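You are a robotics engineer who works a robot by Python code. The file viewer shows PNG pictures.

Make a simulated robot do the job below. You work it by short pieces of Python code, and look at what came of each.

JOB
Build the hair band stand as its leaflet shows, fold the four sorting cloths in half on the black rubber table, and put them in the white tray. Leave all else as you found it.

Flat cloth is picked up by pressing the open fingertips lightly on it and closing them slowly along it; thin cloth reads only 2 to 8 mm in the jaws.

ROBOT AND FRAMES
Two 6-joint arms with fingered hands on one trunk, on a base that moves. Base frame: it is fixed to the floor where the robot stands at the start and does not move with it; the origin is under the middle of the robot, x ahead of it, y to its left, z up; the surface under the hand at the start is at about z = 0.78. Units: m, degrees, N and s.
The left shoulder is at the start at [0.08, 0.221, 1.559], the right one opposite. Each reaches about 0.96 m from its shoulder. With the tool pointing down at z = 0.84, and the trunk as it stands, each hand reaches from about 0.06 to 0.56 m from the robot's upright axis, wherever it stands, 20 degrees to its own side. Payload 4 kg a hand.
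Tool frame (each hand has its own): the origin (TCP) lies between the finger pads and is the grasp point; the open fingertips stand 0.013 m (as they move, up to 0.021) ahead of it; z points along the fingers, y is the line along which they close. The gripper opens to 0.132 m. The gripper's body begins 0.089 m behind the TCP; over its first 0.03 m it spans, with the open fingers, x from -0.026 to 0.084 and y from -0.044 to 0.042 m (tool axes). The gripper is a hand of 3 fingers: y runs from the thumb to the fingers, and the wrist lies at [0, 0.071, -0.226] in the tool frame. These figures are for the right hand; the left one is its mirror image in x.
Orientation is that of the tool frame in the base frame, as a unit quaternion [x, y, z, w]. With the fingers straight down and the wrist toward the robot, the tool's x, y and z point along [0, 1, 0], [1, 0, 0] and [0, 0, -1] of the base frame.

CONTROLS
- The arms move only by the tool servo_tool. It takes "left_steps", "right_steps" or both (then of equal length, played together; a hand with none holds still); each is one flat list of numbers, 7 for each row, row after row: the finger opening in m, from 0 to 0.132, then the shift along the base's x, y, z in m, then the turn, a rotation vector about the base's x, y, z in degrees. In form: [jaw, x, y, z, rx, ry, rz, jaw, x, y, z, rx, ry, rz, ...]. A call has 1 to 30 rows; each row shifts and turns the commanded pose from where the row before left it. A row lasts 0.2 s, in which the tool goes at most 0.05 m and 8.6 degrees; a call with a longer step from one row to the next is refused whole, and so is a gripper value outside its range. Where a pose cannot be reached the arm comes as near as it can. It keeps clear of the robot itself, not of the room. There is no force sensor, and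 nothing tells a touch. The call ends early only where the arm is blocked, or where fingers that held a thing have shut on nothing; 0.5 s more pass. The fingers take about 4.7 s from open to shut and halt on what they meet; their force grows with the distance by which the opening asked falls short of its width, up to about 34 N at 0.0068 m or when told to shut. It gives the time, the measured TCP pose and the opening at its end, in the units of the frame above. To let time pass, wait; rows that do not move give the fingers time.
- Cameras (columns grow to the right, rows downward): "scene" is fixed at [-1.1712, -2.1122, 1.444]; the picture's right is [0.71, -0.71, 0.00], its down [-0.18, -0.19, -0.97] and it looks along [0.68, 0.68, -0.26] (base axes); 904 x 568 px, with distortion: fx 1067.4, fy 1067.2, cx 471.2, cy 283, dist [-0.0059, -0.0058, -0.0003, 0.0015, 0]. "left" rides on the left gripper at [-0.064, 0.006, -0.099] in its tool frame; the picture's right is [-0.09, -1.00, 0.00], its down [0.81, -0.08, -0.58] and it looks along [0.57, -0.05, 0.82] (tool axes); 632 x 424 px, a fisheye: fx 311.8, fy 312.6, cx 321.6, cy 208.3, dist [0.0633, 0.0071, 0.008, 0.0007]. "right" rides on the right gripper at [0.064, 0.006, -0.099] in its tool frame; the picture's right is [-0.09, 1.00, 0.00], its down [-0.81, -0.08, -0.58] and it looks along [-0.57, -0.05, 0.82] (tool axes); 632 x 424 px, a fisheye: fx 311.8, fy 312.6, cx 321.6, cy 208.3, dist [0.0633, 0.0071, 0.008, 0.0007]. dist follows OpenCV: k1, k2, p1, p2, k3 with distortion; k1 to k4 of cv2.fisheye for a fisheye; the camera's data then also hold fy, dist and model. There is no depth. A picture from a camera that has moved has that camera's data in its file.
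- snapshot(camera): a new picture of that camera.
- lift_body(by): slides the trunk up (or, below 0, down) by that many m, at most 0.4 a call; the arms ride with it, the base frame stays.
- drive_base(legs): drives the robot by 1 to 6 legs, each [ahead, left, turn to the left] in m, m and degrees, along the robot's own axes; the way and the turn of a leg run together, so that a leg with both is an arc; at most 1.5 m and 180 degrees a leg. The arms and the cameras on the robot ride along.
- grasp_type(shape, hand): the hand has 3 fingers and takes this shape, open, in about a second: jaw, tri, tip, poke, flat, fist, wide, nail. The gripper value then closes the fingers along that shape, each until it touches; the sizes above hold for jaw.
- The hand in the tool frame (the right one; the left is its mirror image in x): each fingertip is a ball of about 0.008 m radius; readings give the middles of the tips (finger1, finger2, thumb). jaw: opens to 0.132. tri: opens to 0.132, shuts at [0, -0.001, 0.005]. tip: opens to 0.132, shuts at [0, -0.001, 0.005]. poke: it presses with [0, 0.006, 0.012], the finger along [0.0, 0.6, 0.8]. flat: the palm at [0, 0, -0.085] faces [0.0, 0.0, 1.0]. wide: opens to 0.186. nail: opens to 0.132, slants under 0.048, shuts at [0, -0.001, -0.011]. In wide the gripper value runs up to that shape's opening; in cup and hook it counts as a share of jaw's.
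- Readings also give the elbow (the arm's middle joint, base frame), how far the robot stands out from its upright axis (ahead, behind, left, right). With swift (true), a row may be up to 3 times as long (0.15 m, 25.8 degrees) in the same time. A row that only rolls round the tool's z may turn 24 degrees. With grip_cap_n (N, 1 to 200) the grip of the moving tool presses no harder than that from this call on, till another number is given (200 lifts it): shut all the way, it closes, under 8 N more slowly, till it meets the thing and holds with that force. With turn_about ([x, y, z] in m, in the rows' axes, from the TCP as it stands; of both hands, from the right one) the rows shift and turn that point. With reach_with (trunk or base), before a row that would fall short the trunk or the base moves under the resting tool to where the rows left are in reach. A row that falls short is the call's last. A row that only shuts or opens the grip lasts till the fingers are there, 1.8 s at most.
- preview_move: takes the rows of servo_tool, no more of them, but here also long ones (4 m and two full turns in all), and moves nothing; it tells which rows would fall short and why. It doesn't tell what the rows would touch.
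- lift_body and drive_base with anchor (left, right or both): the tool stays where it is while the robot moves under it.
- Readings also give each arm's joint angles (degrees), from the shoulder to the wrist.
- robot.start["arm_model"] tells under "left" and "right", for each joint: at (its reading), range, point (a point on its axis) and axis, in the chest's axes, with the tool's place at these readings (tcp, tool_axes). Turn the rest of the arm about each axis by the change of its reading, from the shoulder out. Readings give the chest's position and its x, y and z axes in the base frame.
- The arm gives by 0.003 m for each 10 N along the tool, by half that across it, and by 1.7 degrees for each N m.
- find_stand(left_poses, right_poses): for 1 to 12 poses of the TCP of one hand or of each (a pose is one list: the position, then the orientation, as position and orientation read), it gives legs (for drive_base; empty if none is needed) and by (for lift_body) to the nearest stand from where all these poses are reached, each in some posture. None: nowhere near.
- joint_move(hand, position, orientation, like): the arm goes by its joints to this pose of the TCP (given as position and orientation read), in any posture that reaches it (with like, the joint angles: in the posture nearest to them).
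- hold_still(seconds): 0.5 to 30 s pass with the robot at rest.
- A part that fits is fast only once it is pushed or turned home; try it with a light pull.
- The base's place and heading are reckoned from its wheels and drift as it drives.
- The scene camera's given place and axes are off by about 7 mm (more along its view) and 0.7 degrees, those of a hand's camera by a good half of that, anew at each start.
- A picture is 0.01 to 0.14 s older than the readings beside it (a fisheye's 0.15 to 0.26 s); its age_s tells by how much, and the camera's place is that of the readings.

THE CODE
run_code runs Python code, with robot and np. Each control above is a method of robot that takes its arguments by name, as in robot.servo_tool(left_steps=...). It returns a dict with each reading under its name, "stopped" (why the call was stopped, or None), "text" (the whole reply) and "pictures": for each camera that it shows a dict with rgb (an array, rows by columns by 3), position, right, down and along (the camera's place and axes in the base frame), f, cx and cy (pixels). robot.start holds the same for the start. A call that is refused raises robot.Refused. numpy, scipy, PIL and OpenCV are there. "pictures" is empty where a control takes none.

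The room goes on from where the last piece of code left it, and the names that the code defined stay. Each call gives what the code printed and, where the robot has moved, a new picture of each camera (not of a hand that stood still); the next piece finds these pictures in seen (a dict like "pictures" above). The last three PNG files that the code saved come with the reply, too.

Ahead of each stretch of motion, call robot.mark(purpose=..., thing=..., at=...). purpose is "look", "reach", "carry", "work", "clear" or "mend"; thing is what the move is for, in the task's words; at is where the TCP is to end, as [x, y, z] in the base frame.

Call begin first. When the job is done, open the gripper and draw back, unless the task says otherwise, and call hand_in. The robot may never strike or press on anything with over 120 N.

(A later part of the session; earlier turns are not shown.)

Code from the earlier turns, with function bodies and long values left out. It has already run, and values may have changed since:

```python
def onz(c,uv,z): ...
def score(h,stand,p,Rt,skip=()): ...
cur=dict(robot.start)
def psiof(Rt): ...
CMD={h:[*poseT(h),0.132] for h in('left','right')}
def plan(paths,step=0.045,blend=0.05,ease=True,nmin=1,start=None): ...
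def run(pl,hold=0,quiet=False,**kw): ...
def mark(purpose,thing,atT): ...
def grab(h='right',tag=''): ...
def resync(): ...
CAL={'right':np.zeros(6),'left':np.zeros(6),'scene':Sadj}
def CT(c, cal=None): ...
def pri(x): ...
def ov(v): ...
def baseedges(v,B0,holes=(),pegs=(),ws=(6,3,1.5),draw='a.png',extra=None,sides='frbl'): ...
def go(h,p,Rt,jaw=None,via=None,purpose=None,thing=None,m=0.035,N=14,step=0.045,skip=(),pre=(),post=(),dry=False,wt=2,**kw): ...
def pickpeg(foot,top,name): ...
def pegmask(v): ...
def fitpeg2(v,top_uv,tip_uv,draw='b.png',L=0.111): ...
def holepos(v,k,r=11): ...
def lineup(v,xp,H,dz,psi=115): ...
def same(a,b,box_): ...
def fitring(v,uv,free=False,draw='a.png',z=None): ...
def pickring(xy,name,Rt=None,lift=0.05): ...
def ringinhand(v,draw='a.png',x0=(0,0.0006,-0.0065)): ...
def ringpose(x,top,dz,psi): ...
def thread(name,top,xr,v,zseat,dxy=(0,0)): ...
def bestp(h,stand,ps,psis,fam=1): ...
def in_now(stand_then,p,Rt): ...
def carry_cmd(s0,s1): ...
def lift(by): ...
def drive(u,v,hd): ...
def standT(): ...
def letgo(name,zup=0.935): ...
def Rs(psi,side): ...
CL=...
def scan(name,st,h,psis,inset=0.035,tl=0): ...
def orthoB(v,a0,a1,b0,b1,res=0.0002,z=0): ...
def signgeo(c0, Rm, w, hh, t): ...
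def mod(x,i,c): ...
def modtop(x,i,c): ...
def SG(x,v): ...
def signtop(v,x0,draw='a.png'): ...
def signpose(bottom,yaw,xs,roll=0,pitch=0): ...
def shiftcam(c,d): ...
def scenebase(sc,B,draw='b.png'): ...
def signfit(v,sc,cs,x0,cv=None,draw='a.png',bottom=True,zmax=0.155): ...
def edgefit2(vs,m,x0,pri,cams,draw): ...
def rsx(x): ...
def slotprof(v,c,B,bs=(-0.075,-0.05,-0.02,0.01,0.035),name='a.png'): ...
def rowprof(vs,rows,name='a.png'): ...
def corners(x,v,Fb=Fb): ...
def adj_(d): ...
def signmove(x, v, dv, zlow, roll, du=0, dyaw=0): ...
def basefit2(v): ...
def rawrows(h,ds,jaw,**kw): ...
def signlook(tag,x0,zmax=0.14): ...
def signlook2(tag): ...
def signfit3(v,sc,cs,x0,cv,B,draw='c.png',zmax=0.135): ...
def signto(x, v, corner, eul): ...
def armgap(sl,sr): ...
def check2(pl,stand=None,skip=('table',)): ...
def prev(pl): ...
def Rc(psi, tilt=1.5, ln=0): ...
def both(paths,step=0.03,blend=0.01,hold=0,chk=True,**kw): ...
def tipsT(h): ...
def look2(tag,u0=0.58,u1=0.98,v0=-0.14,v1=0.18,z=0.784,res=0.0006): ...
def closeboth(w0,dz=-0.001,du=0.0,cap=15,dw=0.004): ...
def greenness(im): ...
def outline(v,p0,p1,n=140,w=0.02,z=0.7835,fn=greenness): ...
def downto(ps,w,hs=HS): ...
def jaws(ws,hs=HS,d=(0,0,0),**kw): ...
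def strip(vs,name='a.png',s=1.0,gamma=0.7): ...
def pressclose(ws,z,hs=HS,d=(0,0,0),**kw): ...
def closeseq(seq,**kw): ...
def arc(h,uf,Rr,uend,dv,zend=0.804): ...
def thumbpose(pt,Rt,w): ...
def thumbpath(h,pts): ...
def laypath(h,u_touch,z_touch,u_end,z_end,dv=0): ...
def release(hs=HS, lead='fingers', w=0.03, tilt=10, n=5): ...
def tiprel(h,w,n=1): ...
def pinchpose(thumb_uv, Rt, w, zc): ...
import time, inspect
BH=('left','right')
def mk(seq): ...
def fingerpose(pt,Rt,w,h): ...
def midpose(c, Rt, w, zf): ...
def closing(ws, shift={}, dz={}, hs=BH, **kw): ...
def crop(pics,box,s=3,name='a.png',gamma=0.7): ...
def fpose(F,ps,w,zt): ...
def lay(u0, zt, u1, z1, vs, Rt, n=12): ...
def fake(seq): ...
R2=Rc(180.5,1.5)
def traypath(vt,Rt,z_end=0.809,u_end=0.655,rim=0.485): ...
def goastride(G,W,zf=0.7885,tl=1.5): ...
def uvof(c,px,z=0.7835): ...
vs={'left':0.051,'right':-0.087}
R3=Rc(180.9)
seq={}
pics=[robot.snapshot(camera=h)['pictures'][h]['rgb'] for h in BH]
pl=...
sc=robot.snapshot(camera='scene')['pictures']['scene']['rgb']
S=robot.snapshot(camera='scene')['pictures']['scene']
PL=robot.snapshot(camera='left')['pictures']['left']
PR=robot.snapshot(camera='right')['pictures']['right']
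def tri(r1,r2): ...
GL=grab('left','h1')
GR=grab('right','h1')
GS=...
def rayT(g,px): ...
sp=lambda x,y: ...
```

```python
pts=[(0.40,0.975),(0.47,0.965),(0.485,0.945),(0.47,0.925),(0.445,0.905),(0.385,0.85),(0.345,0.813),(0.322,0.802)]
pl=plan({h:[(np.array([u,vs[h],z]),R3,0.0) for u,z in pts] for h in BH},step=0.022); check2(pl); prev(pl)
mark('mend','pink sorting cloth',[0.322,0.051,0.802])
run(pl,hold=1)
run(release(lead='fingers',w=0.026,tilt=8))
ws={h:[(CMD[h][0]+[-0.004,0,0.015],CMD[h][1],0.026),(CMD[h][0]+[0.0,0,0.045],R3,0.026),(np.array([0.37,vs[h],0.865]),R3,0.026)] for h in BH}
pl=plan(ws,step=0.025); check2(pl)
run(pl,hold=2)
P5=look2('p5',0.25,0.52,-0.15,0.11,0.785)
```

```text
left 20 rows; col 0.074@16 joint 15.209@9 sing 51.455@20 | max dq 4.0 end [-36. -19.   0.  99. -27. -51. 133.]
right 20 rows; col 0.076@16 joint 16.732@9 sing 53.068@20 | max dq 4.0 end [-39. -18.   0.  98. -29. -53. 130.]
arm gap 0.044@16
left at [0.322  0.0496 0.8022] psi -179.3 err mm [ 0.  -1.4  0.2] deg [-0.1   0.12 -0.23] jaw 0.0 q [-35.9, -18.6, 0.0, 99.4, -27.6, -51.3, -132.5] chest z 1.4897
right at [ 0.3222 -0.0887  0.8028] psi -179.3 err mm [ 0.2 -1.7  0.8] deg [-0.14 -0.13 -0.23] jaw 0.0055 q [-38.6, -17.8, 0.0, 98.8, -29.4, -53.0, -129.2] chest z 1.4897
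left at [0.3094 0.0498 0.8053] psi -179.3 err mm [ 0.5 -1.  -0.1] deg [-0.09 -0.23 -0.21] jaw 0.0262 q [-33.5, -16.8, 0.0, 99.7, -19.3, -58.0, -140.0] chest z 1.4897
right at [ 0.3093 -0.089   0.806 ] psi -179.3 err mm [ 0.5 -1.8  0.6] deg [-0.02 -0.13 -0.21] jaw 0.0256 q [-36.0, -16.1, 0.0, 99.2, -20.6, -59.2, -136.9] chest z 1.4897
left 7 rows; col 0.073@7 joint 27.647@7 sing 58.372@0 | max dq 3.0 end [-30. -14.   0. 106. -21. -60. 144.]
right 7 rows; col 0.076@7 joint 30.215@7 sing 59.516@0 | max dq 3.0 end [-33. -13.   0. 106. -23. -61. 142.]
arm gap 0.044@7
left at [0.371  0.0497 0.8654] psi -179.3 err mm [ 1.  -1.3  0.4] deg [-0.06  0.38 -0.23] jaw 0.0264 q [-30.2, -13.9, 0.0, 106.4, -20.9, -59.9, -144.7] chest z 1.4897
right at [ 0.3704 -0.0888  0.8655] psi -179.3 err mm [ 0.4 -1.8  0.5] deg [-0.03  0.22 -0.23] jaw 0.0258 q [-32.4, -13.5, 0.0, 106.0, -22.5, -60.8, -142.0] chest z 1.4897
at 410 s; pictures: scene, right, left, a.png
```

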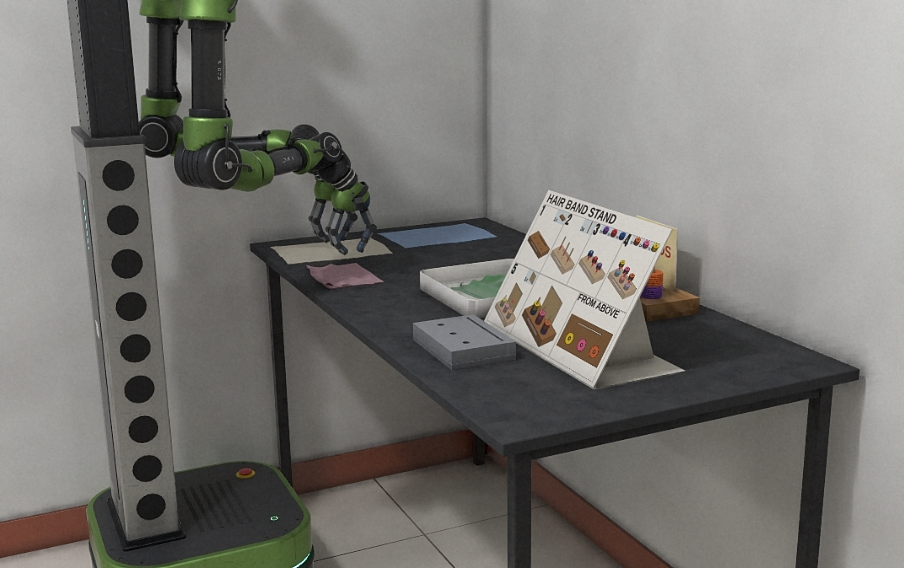

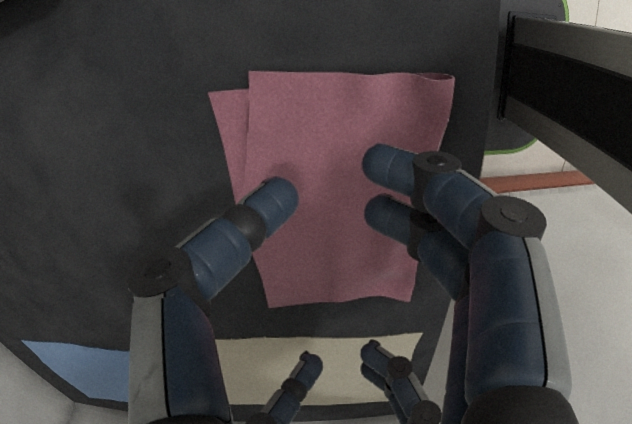

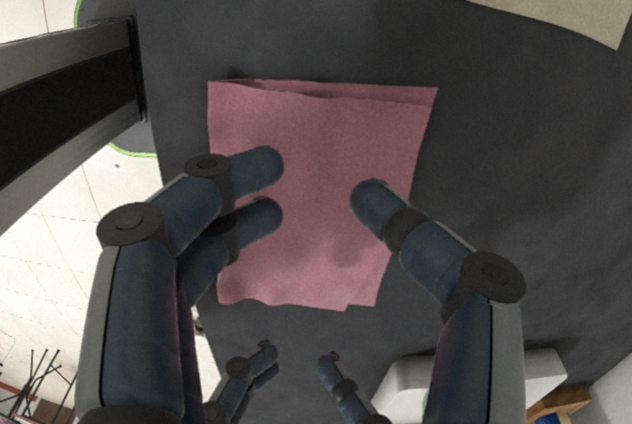

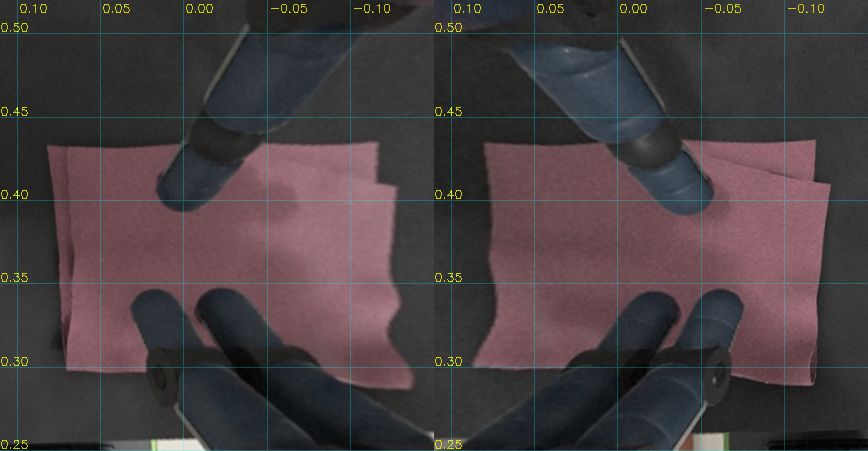

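```python
W=0.028
def wipe(h,a,b,psa,psb,W,z=0.7900,n=3,lift_=0.0):
    Ra=Rc(psa,-5); f=lambda pt,Rt:np.array(pt)-Rt@np.array([0,W/2+0.008,0.0048])
    p0=f([a[0],a[1],z],Ra); c,Rs,w0=CMD[h]
    ws=[((c+p0)/2*[1,1,0]+[0,0,(c[2]+p0[2]+0.03)/2],Rc((psiof(Rs)%360+psa)/2,-2),W),(p0+[0,0,0.02],Ra,W),(p0+[0,0,0.008],Ra,W),(p0+[0,0,0.002],Ra,W),(p0,Ra,W)]
    for i in range(n):
        t=(i+1)/n; Rt=Rc(psa+(psb-psa)*t,-5); ws.append((f([a[0]+(b[0]-a[0])*t,a[1]+(b[1]-a[1])*t,z],Rt),Rt,W))
    ws.append(ws[-1]); p,Rt,_=ws[-1]
    ws+=[(p+[0,0,0.012],Rt,W),(p+[-0.012,0,0.035],Rt,W)]
    return ws
sr=wipe('right',(0.391,-0.094),(0.417,-0.086),178,184,W)
tg=np.array([0.318,-0.085,0.845])
sr+=[(sr[-1][0]*0.65+tg*0.35+[0,0,0.008],Rc(182.5,-1),W),(sr[-1][0]*0.3+tg*0.7+[0,0,0.004],Rc(181.5,1.5),W),(tg,Rc(181),W),(tg,Rc(181),W),(tg,Rc(181),W)]
n=len(sr); c=CMD['left'][0]; tl=np.array([0.314,0.050,0.845])
sl=[(c+(tl-c)*max(0,min(1,(i-(n-8))/5)),Rc(181),W if i>n-8 else CMD['left'][2]) for i in range(n)]
pl=mk({'left':sl,'right':sr}); check2(pl); prev(pl)
mark('work','pink sorting cloth',sr[8][0])
run(pl)
P6=look2('p6',0.25,0.52,-0.15,0.11,0.785)
```

```text
left 16 rows; col 0.073@0 joint 27.630@0 sing 58.096@14 | max dq 2.0 end [-37. -21.   0. 108. -26. -58. 135.]
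right 16 rows; col 0.076@1 joint 28.876@11 sing 41.179@8 | max dq 8.0 end [-40. -19.   0. 107. -27. -60. 133.]
arm gap 0.041@14
left at [0.3143 0.0486 0.845 ] psi -179.3 err mm [ 0.3 -1.4 -0. ] deg [-0.06  0.38 -0.33] jaw 0.028 q [-37.0, -20.8, 0.0, 108.3, -25.8, -58.1, -135.1] chest z 1.4897
right at [ 0.3179 -0.0872  0.8457] psi -179.1 err mm [-0.1 -2.2  0.7] deg [ 0.25  0.02 -0.08] jaw 0.0278 q [-39.2, -19.7, 0.0, 107.6, -27.1, -59.1, -132.6] chest z 1.4897
at 414 s; pictures: scene, right, left, a.png
```

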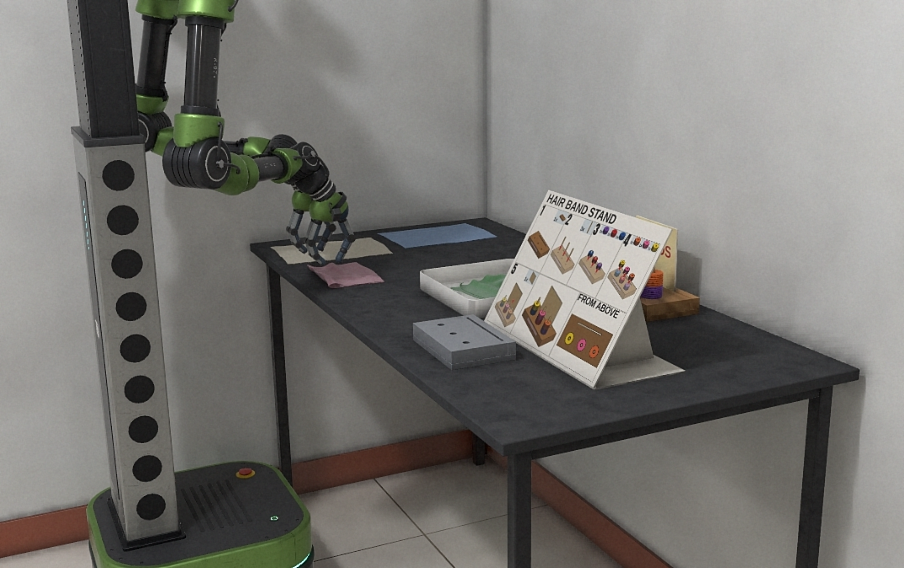

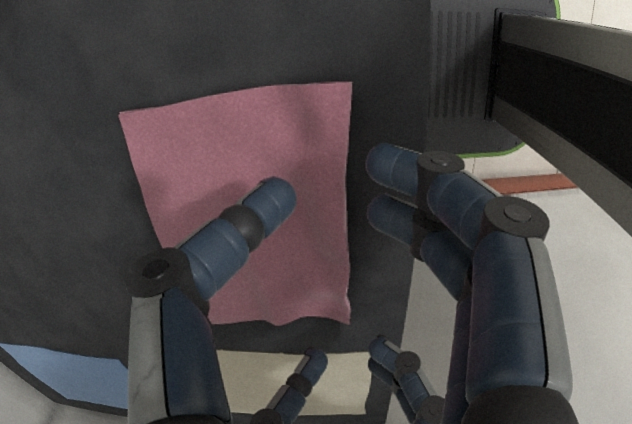

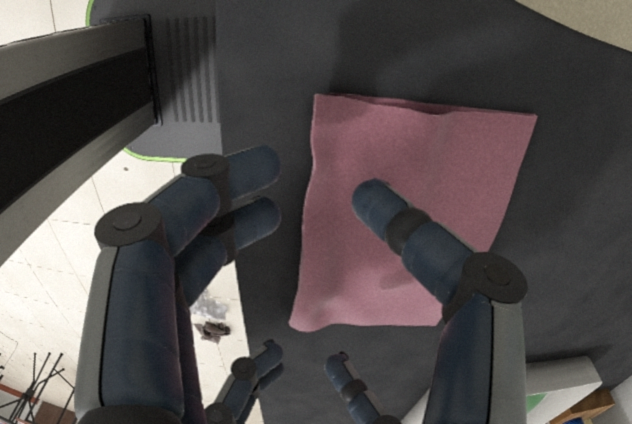

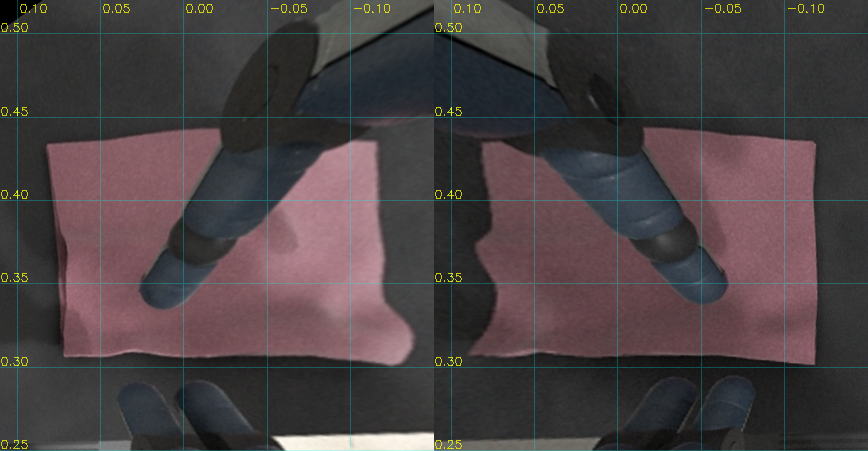

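```python
def tpose(T,ps,w,zf):
    # pose from the thumb tip's centre T and the finger tips' height zf
    tl=1.5-np.degrees(np.arcsin((T[2]-zf)/(w+0.017)))
    Rt=Rc(ps,tl); return (np.array(T)-Rt@np.array([0,-(w/2+0.009),0.004]),Rt,w)
def foldgrab(TH,D,ps,W=0.034,zt=0.7903,zf=0.7892):
    seq={}
    for h in TH:
        a=tpose([TH[h][0],TH[h][1],zt],ps[h],W,zf); c=CMD[h][0]; d=np.array([-np.cos(np.radians(ps[h])),-np.sin(np.radians(ps[h])),0])
        ws=[((c+a[0])/2*[1,1,0]+[0,0,max(a[0][2]+0.032,(c[2]+a[0][2]+0.018)/2)],a[1],W)]+[(a[0]+[0,0,z],a[1],W) for z in (0.018,0.007,0.002,0)]
        ws+=[(a[0]+d*D[h]*t,a[1],W) for t in (0.25,0.5,0.75,1,1,1)]
        seq[h]=ws
    return mk(seq)
pl=foldgrab({'left':(0.335,0.047),'right':(0.328,-0.0885)},{'left':0.02,'right':0.03},{'left':181,'right':181}); check2(pl); prev(pl)
mark('reach','pink sorting cloth',pl['left'][0][-1])
run(pl)
print([np.round(tipsT(h),4).tolist() for h in BH])
P7=look2('p7',0.25,0.52,-0.15,0.11,0.785)
```

```text
left 11 rows; col 0.082@9 joint 37.274@0 sing 49.798@9 | max dq 4.0 end [-36. -18.   0.  97. -30. -50. 130.]
right 11 rows; col 0.083@9 joint 39.516@0 sing 50.575@9 | max dq 4.0 end [-38. -17.   0.  96. -30. -51. 129.]
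arm gap 0.041@0
left at [0.3289 0.0455 0.7959] psi -179.2 err mm [-0.1 -1.4  1.5] deg [-0.05  0.06 -0.24] jaw 0.0332 q [-36.3, -17.6, 0.0, 97.2, -29.6, -49.7, -130.4] chest z 1.4898
right at [ 0.3311 -0.0909  0.7958] psi -179.2 err mm [-0.9 -2.4  1.4] deg [-0.02 -0.1  -0.24] jaw 0.0332 q [-37.5, -17.2, 0.0, 96.9, -30.5, -50.4, -128.9] chest z 1.4898
[[[0.3034, 0.0569, 0.791], [0.3041, 0.0334, 0.7913], [0.355, 0.046, 0.7915]], [[0.3065, -0.1026, 0.7908], [0.3054, -0.0794, 0.7912], [0.3568, -0.0907, 0.7909]]]
at 416 s; pictures: scene, right, left, a.png
```

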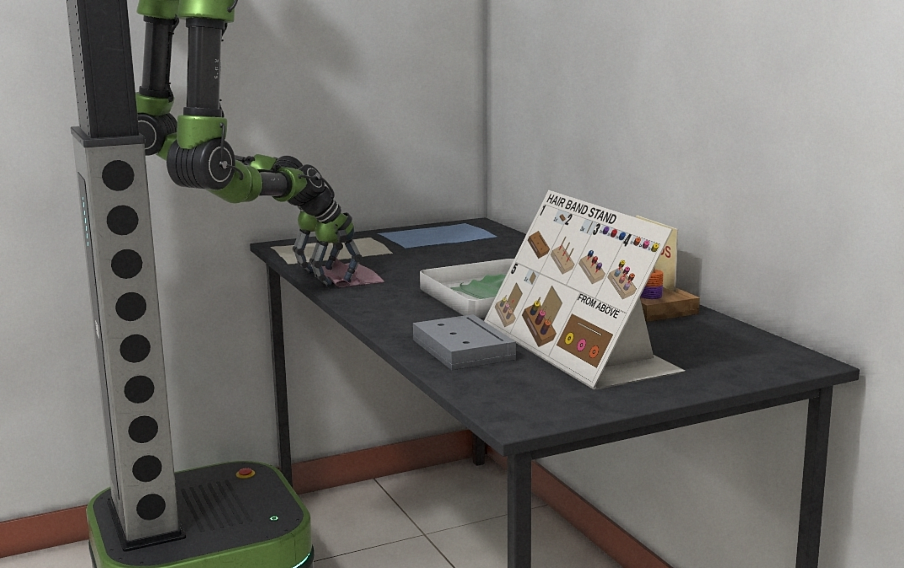

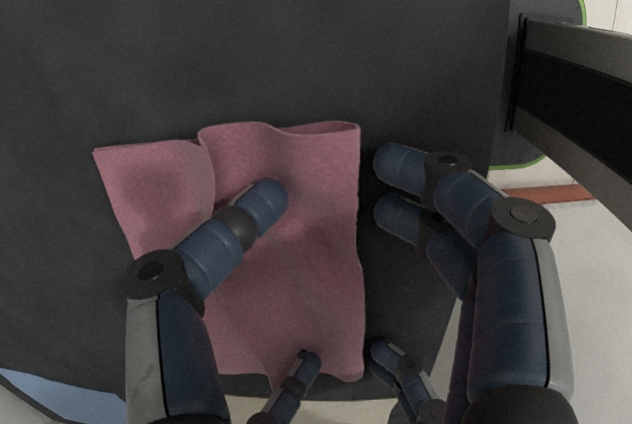

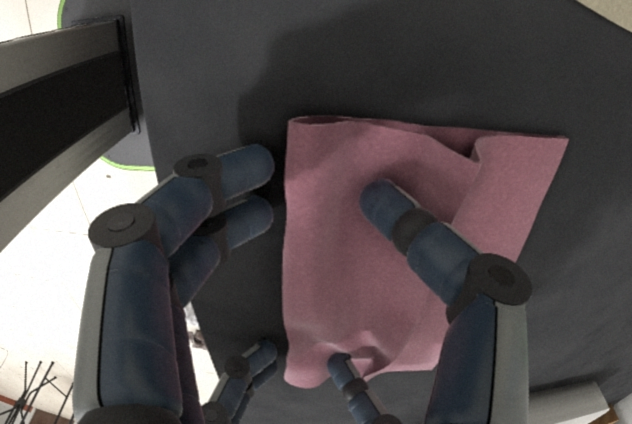

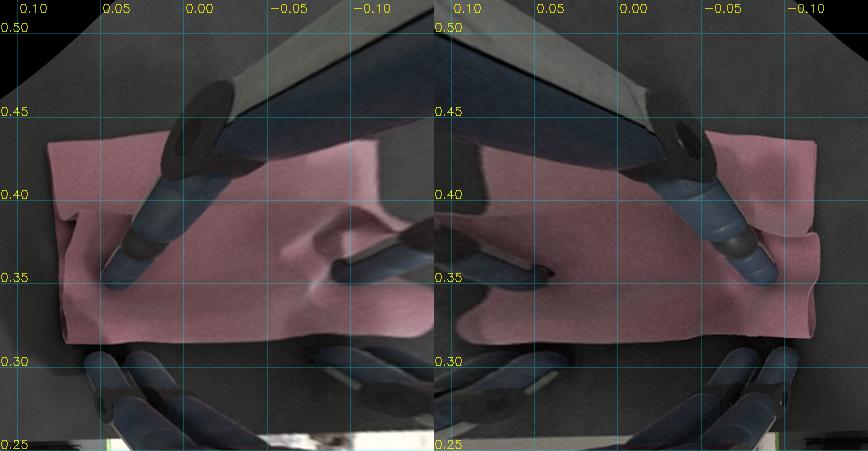

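```python
closing([0.029,0.025,0.021,0.017,0.0145,0.0,0.0,0.0],shift={'left':-0.3,'right':-0.3},dz={'left':-0.0005,'right':-0.0005})
pics=[robot.snapshot(camera=h)['pictures'][h]['rgb'] for h in BH]
crop(pics,(200,80,470,260),3,'a.png')
```

```text
[('left', 0.0077, [[0.3272, 0.0578, 0.7914], [0.3279, 0.0333, 0.7905], [0.3403, 0.0457, 0.7937]]), ('right', 0.0, [[0.3304, -0.1021, 0.789], [0.3286, -0.078, 0.7898], [0.3431, -0.0902, 0.7915]])]
at 419 s; pictures: scene, right, left, a.png
```

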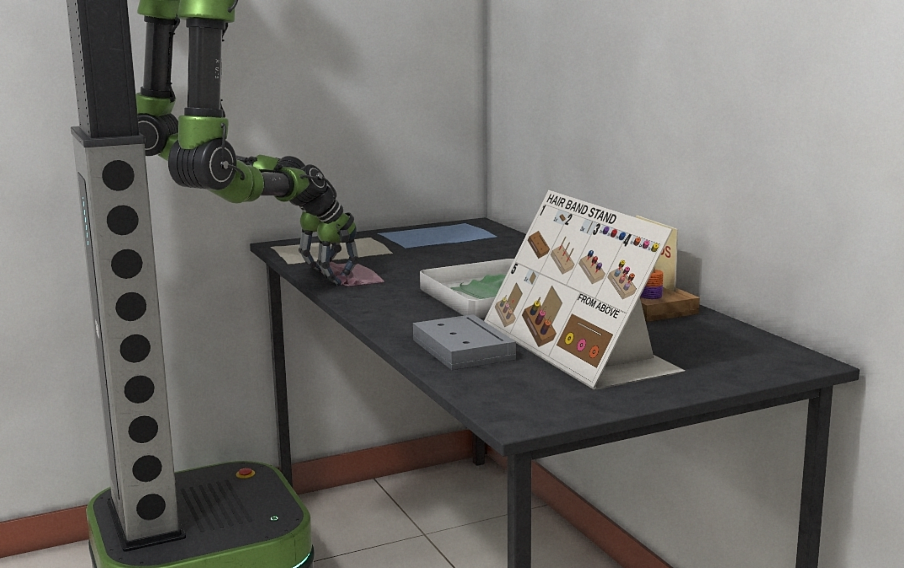

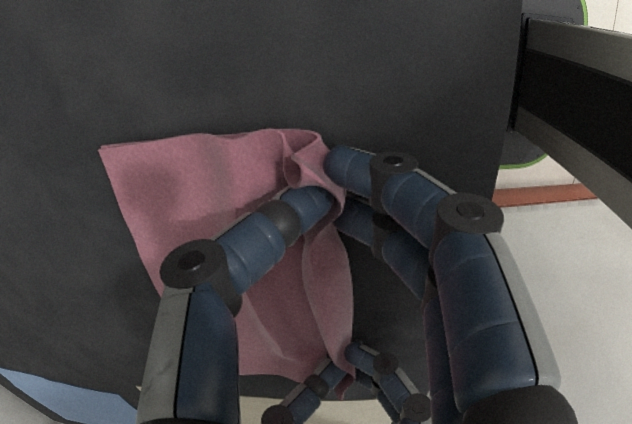

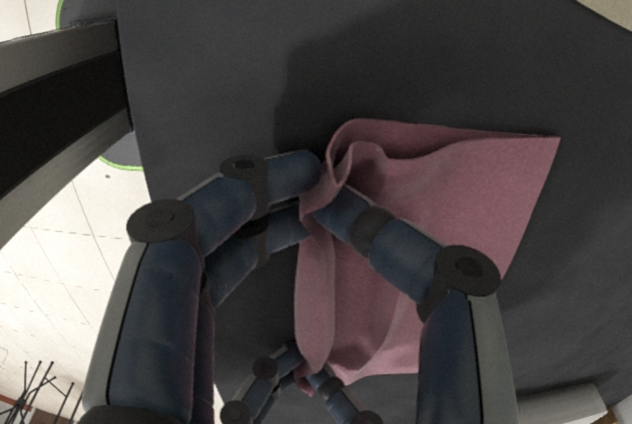

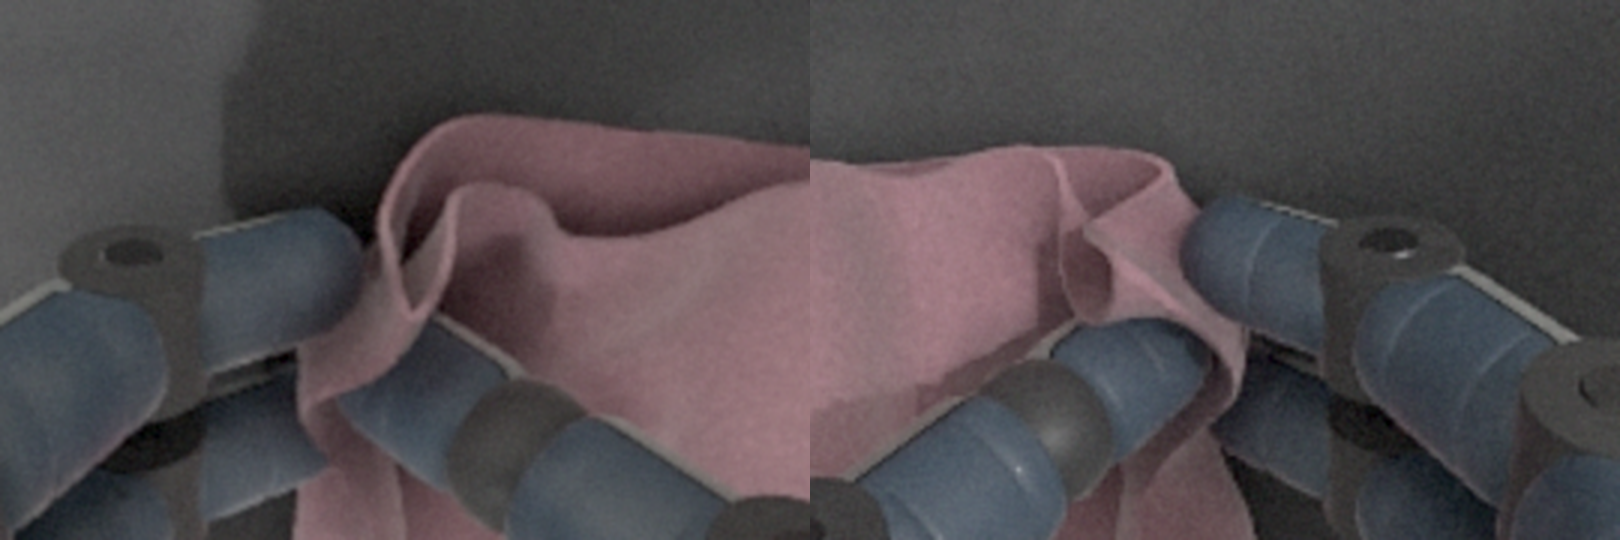

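```python
vs={'left':0.047,'right':-0.090}
mark('carry','pink sorting cloth',[0.29,0.047,0.975])
pl=plan({h:[(CMD[h][0]+[0.002,0,0.03],R3,0.0),(np.array([0.335,vs[h],0.90]),R3,0.0),(np.array([0.29,vs[h],0.975]),R3,0.0)] for h in BH},step=0.022)
check2(pl); prev(pl)
run(pl,hold=2)
GS=grab('scene','h2')
crop([GS['rgb']],(285,180,355,275),9,'a.png',gamma=0.9)
```

```text
left 11 rows; col 0.079@2 joint 15.504@11 sing 49.456@0 | max dq 4.0 end [-41. -23.   0. 131. -24. -79. 141.]
right 11 rows; col 0.080@2 joint 16.011@11 sing 50.232@0 | max dq 4.0 end [-43. -22.   0. 131. -25. -80. 139.]
arm gap 0.041@1
left at [0.2903 0.0462 0.9751] psi -179.2 err mm [ 0.3 -0.8  0.1] deg [-0.03  0.22 -0.07] jaw 0.0077 q [-41.3, -22.9, 0.0, 131.6, -24.6, -78.9, -140.6] chest z 1.4898
right at [ 0.2897 -0.0925  0.9754] psi -179.1 err mm [-0.3 -2.5  0.4] deg [ 0.03 -0.1   0.02] jaw 0.0 q [-43.1, -22.8, 0.0, 131.4, -25.7, -79.5, -138.8] chest z 1.4898
at 422 s; pictures: scene, right, left, a.png
```

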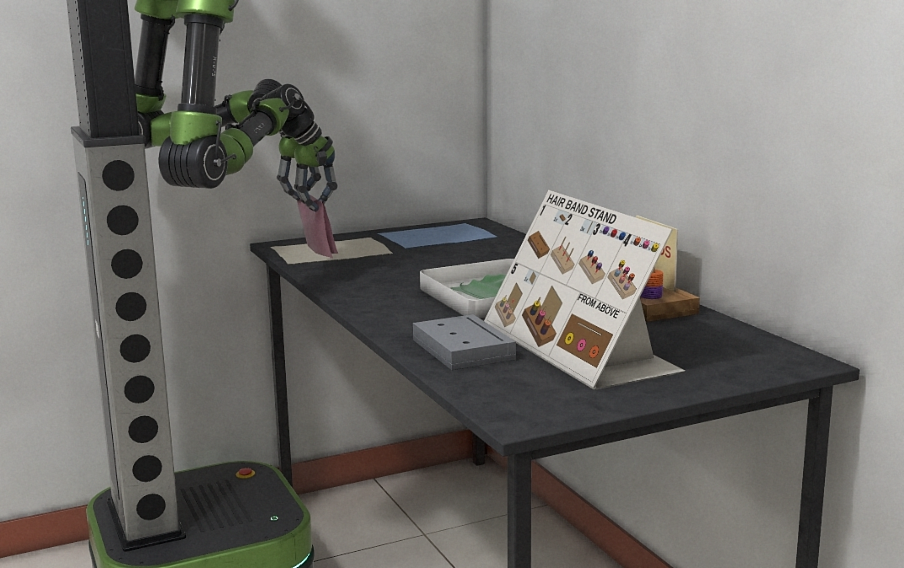

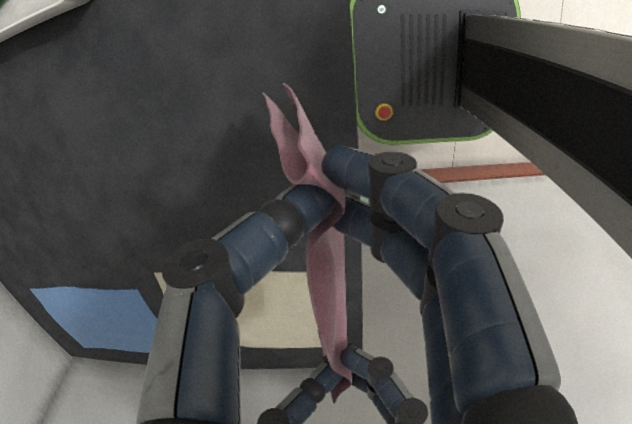

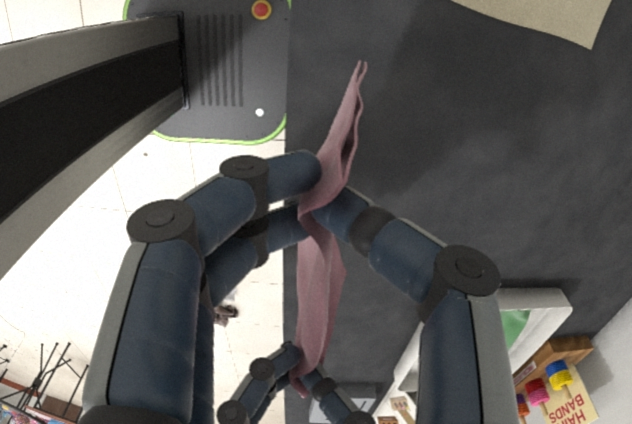

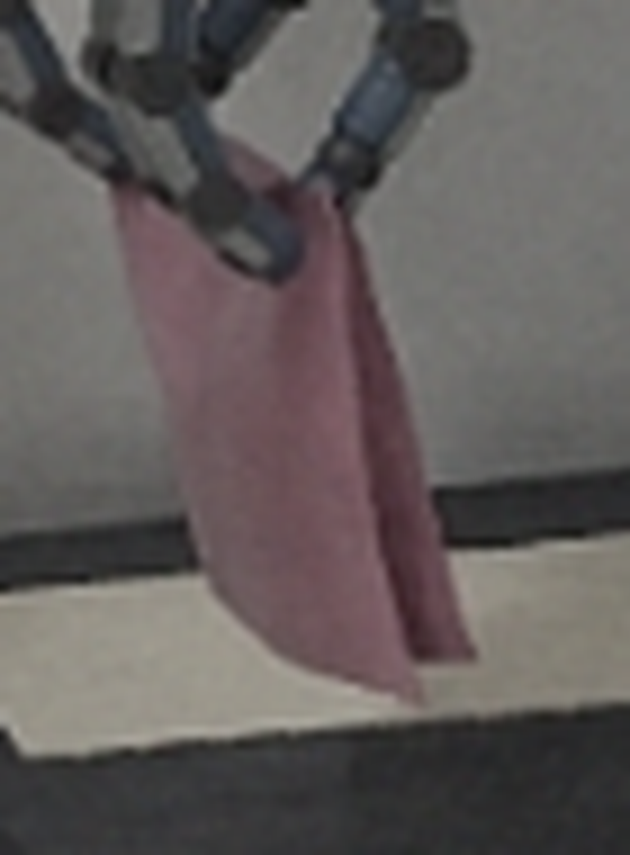

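```python
mark('carry','pink sorting cloth',[0.425,-0.26,0.975])
drive(0.112,-0.338,0); resync()
print(standT(),[np.round(CMD[h][0],4) for h in BH],[CMD[h][2] for h in BH])
B0=look2('t4',0.42,0.80,-0.56,-0.16,0.825)
```

```text
drive None [ 0.1077 -0.325   1.4897 -0.4   ]
right at [ 0.4205 -0.394   0.9759] psi 179.7 err mm [ 0.6 -3.   1. ] deg [-0.06 -0.19  0.08] jaw 0.0 q [-43.0, -22.7, 0.0, 131.4, -25.7, -79.5, -138.9] chest z 1.4897
left at [ 0.4236 -0.2557  0.9751] psi 179.6 err mm [ 0.6 -1.6  0.2] deg [-0.11  0.12  0.02] jaw 0.0077 q [-41.3, -22.9, 0.0, 131.5, -24.6, -78.9, -140.5] chest z 1.4897
(0.10768459514231313, -0.3249791916845493, 1.4897, -0.40000000000000213) [array([ 0.4236, -0.2557,  0.9751]), array([ 0.4205, -0.394 ,  0.9759])] [np.float64(0.0), np.float64(0.0)]
at 425 s; pictures: scene, right, left, a.png
```

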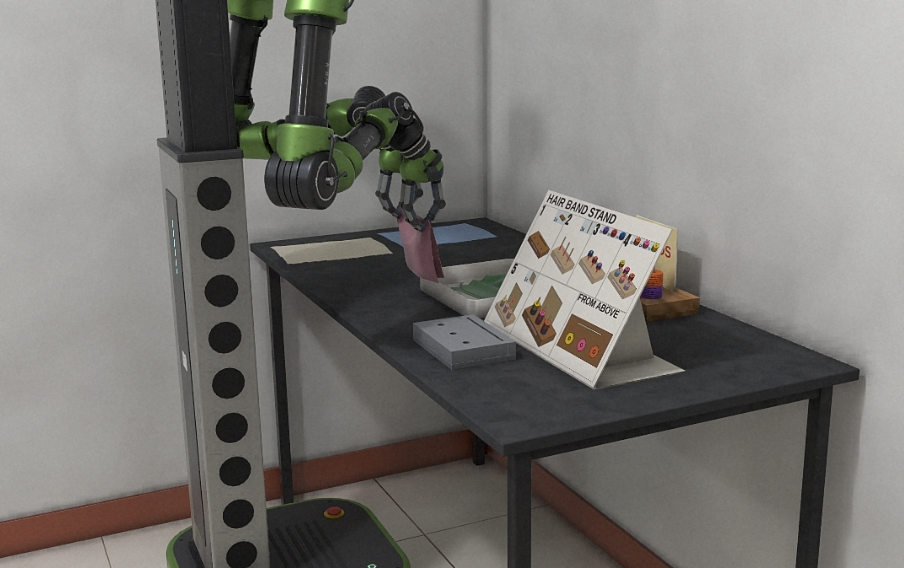

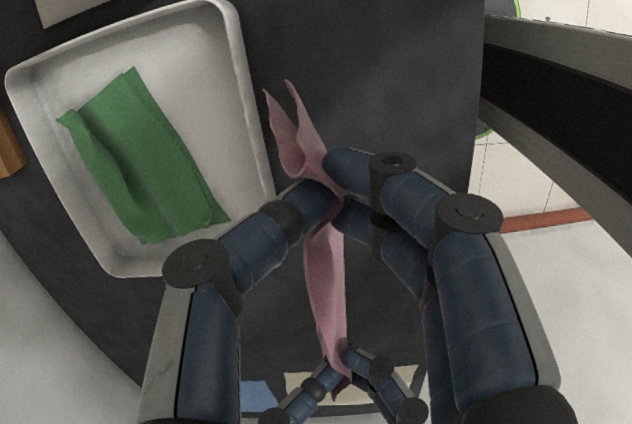

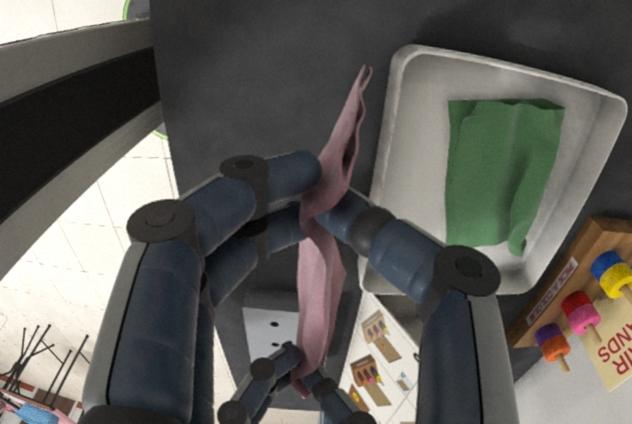

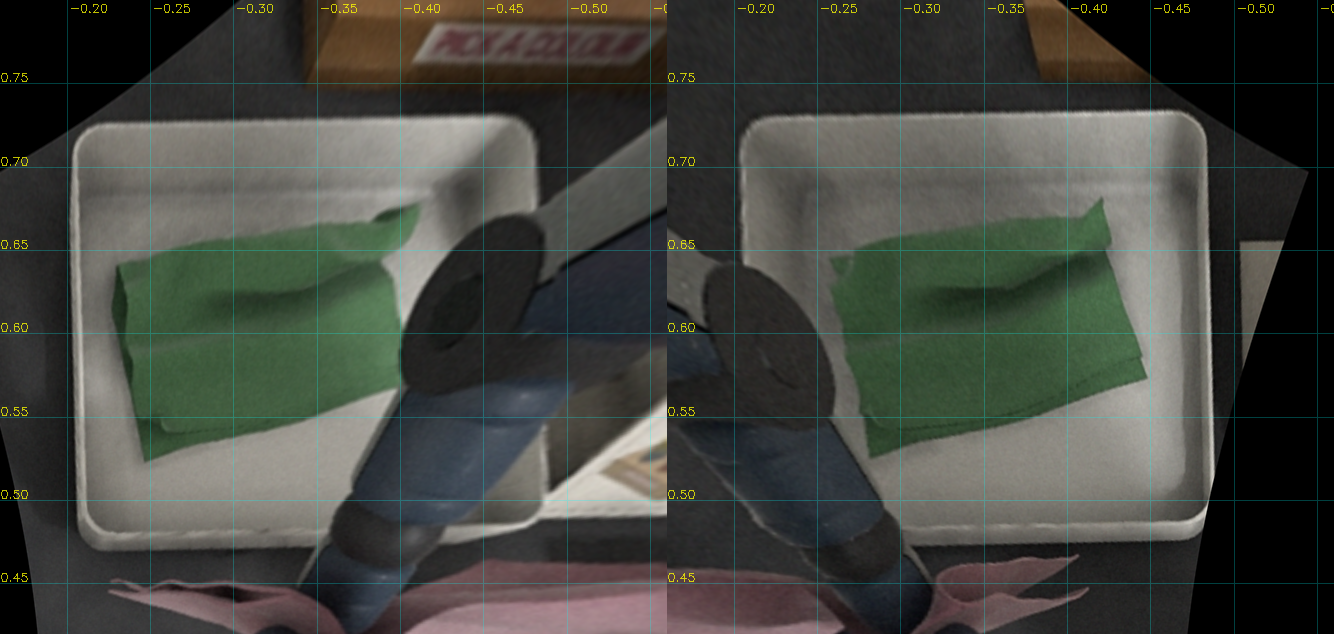

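```python
vt={'left':-0.259,'right':-0.397}
def traylay(vt,u_end,z_end,Rt=R2,du=0.0):
    pts=[(0.421,0.945),(0.44,0.918),(0.50,0.90),(0.555,0.866),(0.605,max(0.834,z_end+0.016)),(u_end,z_end)]
    return plan({h:[(np.array([u+(du if i<5 else 0),vt[h],z]),Rt,0.0) for i,(u,z) in enumerate(pts)] for h in BH},step=0.018)
pl=traylay(vt,0.652,0.815); check2(pl); prev(pl)
mark('carry','pink sorting cloth',[0.652,vt['left'],0.815])
run(pl,hold=2)
B1=look2('t5',0.46,0.76,-0.5,-0.19,0.79)
```

```text
left 19 rows; tray -0.026@19 col 0.075@9 joint 15.582@0 sing 47.827@19 | max dq 4.0 end [-21.   8.   0.  74. -18. -48. 150.]
right 19 rows; leaflet 0.029@15 tray -0.026@19 base 0.098@19 col 0.074@8 joint 15.630@0 sing 47.230@19 | max dq 4.0 end [-21.   9.   0.  74. -17. -47. 153.]
arm gap 0.044@4
left at [ 0.6529 -0.2617  0.8145] psi -179.3 err mm [ 0.9 -2.7 -0.5] deg [0.03 0.31 0.17] jaw 0.0077 q [-21.0, 8.1, 0.0, 74.7, -18.1, -47.9, -150.2] chest z 1.4897
right at [ 0.6528 -0.3999  0.8143] psi -179.3 err mm [ 0.8 -2.9 -0.7] deg [0.06 0.15 0.17] jaw 0.0 q [-20.8, 8.0, 0.0, 74.7, -16.7, -47.1, -152.6] chest z 1.4897
at 430 s; pictures: scene, right, left, a.png
```

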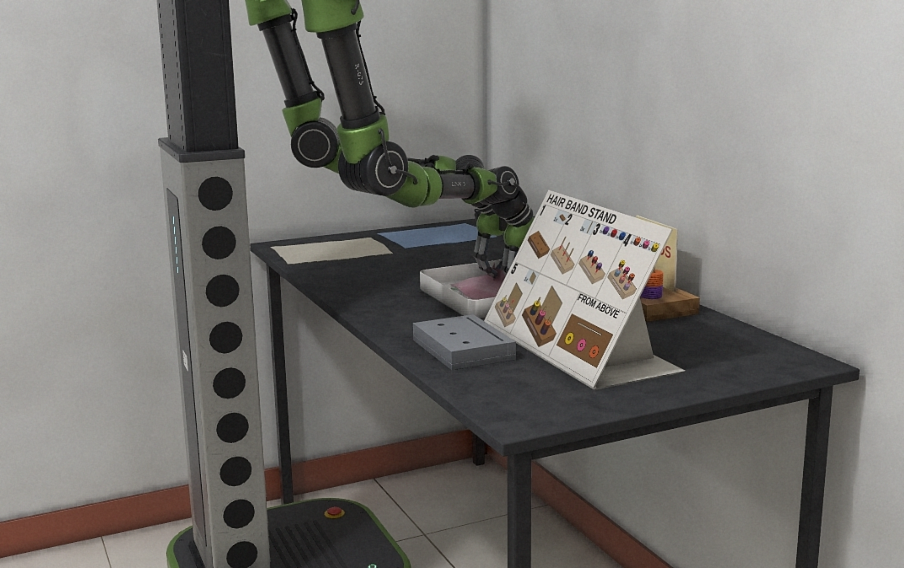

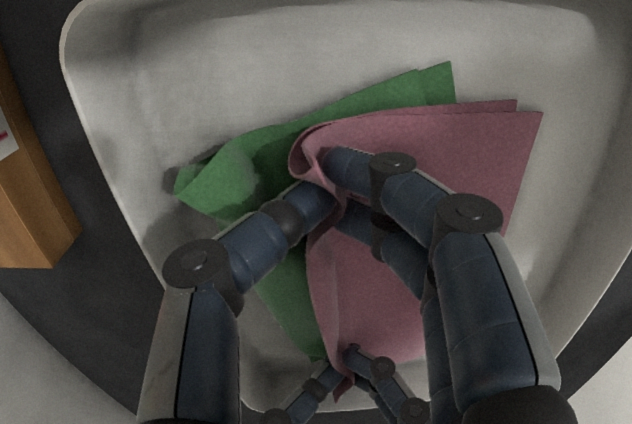

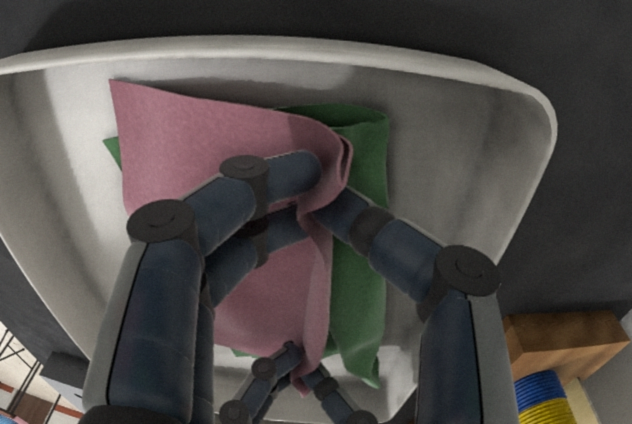

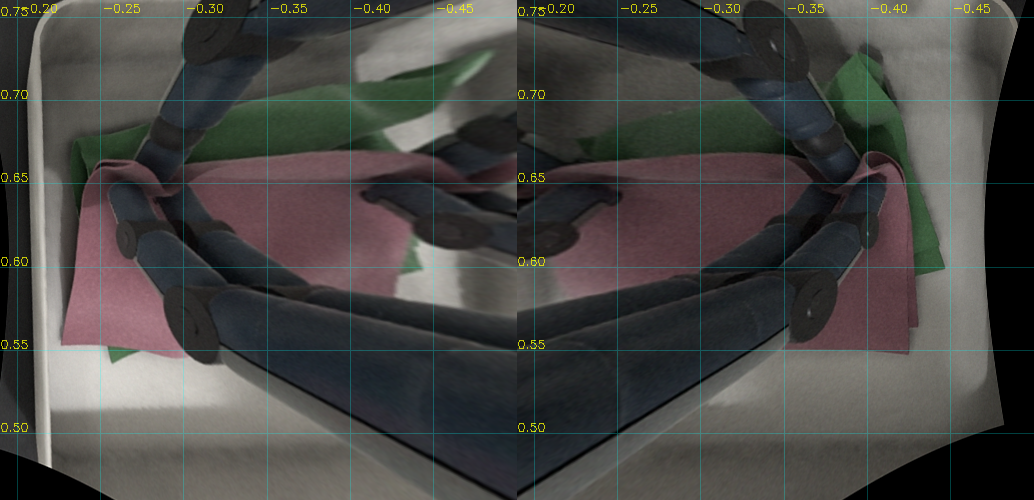

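```python
mark('clear','pink sorting cloth',[0.60,-0.26,0.93])
run(release(lead='thumb',w=0.026,tilt=8))
ws={h:[(CMD[h][0]+[0.008,0,0.015],CMD[h][1],0.026),(CMD[h][0]+[0.010,0,0.05],R2,0.03),(np.array([0.59,vt[h],0.93]),R2,0.05)] for h in BH}
pl=plan(ws,step=0.025); check2(pl)
run(pl,hold=2)
B2=look2('t6',0.46,0.76,-0.5,-0.19,0.793)
```

```text
left at [ 0.6663 -0.2619  0.8173] psi -179.5 err mm [ 1.  -3.  -0.4] deg [ 0.09  0.36 -0.01] jaw 0.0264 q [-22.0, 5.8, 0.0, 76.2, -25.5, -40.9, -144.0] chest z 1.4897
right at [ 0.6667 -0.3998  0.8175] psi -179.4 err mm [ 1.4 -2.9 -0.2] deg [-0.12  0.07  0.14] jaw 0.0253 q [-21.7, 5.8, 0.0, 76.2, -23.8, -39.9, -146.7] chest z 1.4897
left 8 rows; tray -0.025@0 joint 17.218@4 sing 40.598@0 | max dq 7.0 end [-24.  -2.   0. 106. -16. -69. 154.]
right 8 rows; leaflet 0.029@5 tray -0.025@0 base 0.095@0 joint 16.203@4 sing 40.167@0 | max dq 7.0 end [-25.  -2.   0. 106. -16. -69. 155.]
arm gap 0.044@7
left at [ 0.5911 -0.2613  0.9303] psi -179.4 err mm [ 1.1 -2.3  0.3] deg [0.25 0.02 0.1 ] jaw 0.0492 q [-24.6, -1.8, 0.0, 105.5, -16.8, -68.9, -153.5] chest z 1.4897
right at [ 0.5909 -0.3995  0.93  ] psi -179.3 err mm [ 0.9 -2.5 -0. ] deg [-0.    0.06  0.17] jaw 0.049 q [-24.3, -1.7, 0.0, 105.5, -15.5, -68.4, -155.4] chest z 1.4897
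at 434 s; pictures: scene, right, left, a.png
```

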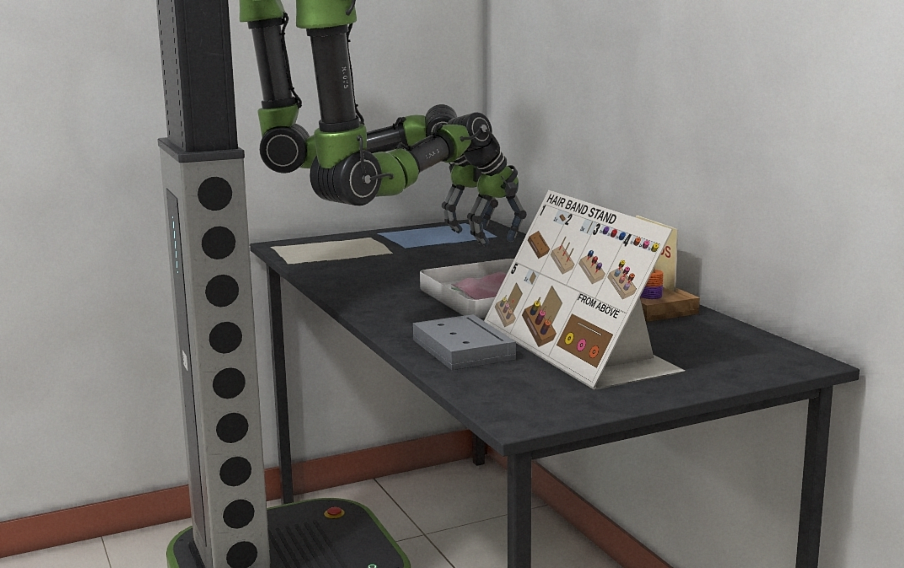

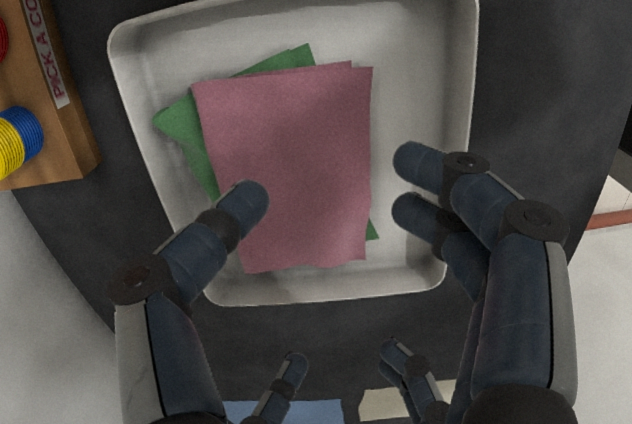

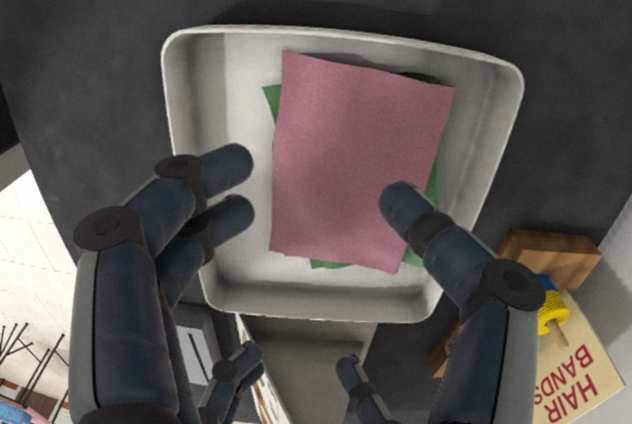

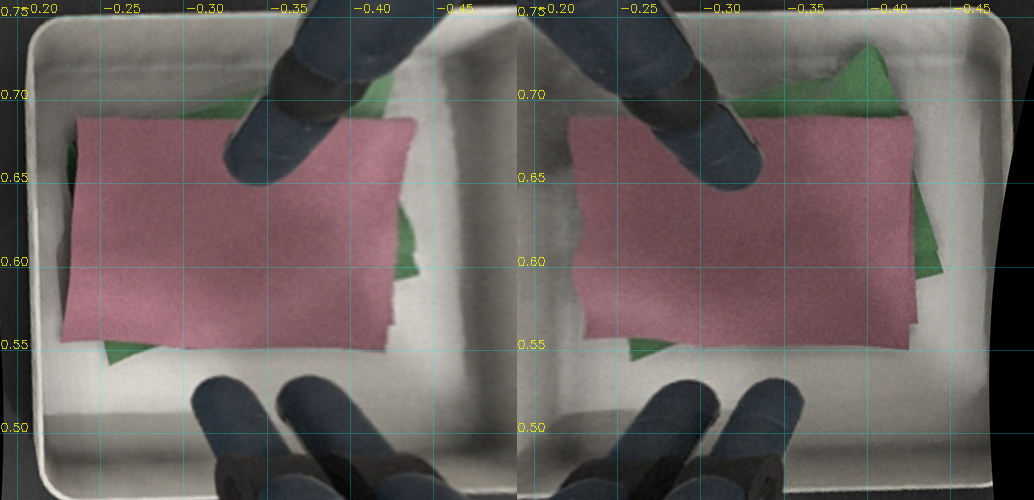

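```python
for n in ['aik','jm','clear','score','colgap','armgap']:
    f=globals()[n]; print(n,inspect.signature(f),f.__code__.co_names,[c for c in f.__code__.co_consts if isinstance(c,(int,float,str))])
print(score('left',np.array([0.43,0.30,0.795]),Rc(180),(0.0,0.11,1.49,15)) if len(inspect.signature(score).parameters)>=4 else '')
print(CL)
print(cur.keys())
print([ (k,cur[k]) for k in cur if 'stand' in k or 'out' in k])
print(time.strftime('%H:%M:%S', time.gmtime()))
```

```text
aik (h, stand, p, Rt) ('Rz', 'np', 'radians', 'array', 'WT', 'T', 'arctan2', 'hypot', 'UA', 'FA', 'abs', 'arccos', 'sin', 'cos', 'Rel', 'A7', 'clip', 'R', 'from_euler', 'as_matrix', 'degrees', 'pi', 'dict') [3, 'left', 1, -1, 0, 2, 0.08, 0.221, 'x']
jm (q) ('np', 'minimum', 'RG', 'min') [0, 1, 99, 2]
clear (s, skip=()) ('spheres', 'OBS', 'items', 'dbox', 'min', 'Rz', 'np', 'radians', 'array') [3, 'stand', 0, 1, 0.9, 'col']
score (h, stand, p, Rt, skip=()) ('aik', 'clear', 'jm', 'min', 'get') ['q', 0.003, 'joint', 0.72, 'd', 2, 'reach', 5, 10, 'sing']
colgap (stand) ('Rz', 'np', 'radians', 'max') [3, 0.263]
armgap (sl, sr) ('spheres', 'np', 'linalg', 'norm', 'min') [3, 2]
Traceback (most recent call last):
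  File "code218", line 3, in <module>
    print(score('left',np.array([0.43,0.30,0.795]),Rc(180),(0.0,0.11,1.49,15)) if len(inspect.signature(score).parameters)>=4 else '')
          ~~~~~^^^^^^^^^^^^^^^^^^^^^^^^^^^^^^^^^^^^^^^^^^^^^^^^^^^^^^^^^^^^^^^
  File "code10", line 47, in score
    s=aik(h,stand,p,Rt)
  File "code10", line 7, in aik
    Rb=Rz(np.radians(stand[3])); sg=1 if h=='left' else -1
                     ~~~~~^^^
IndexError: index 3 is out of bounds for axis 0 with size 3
at 434 s; pictures: none, as the robot has not moved
```

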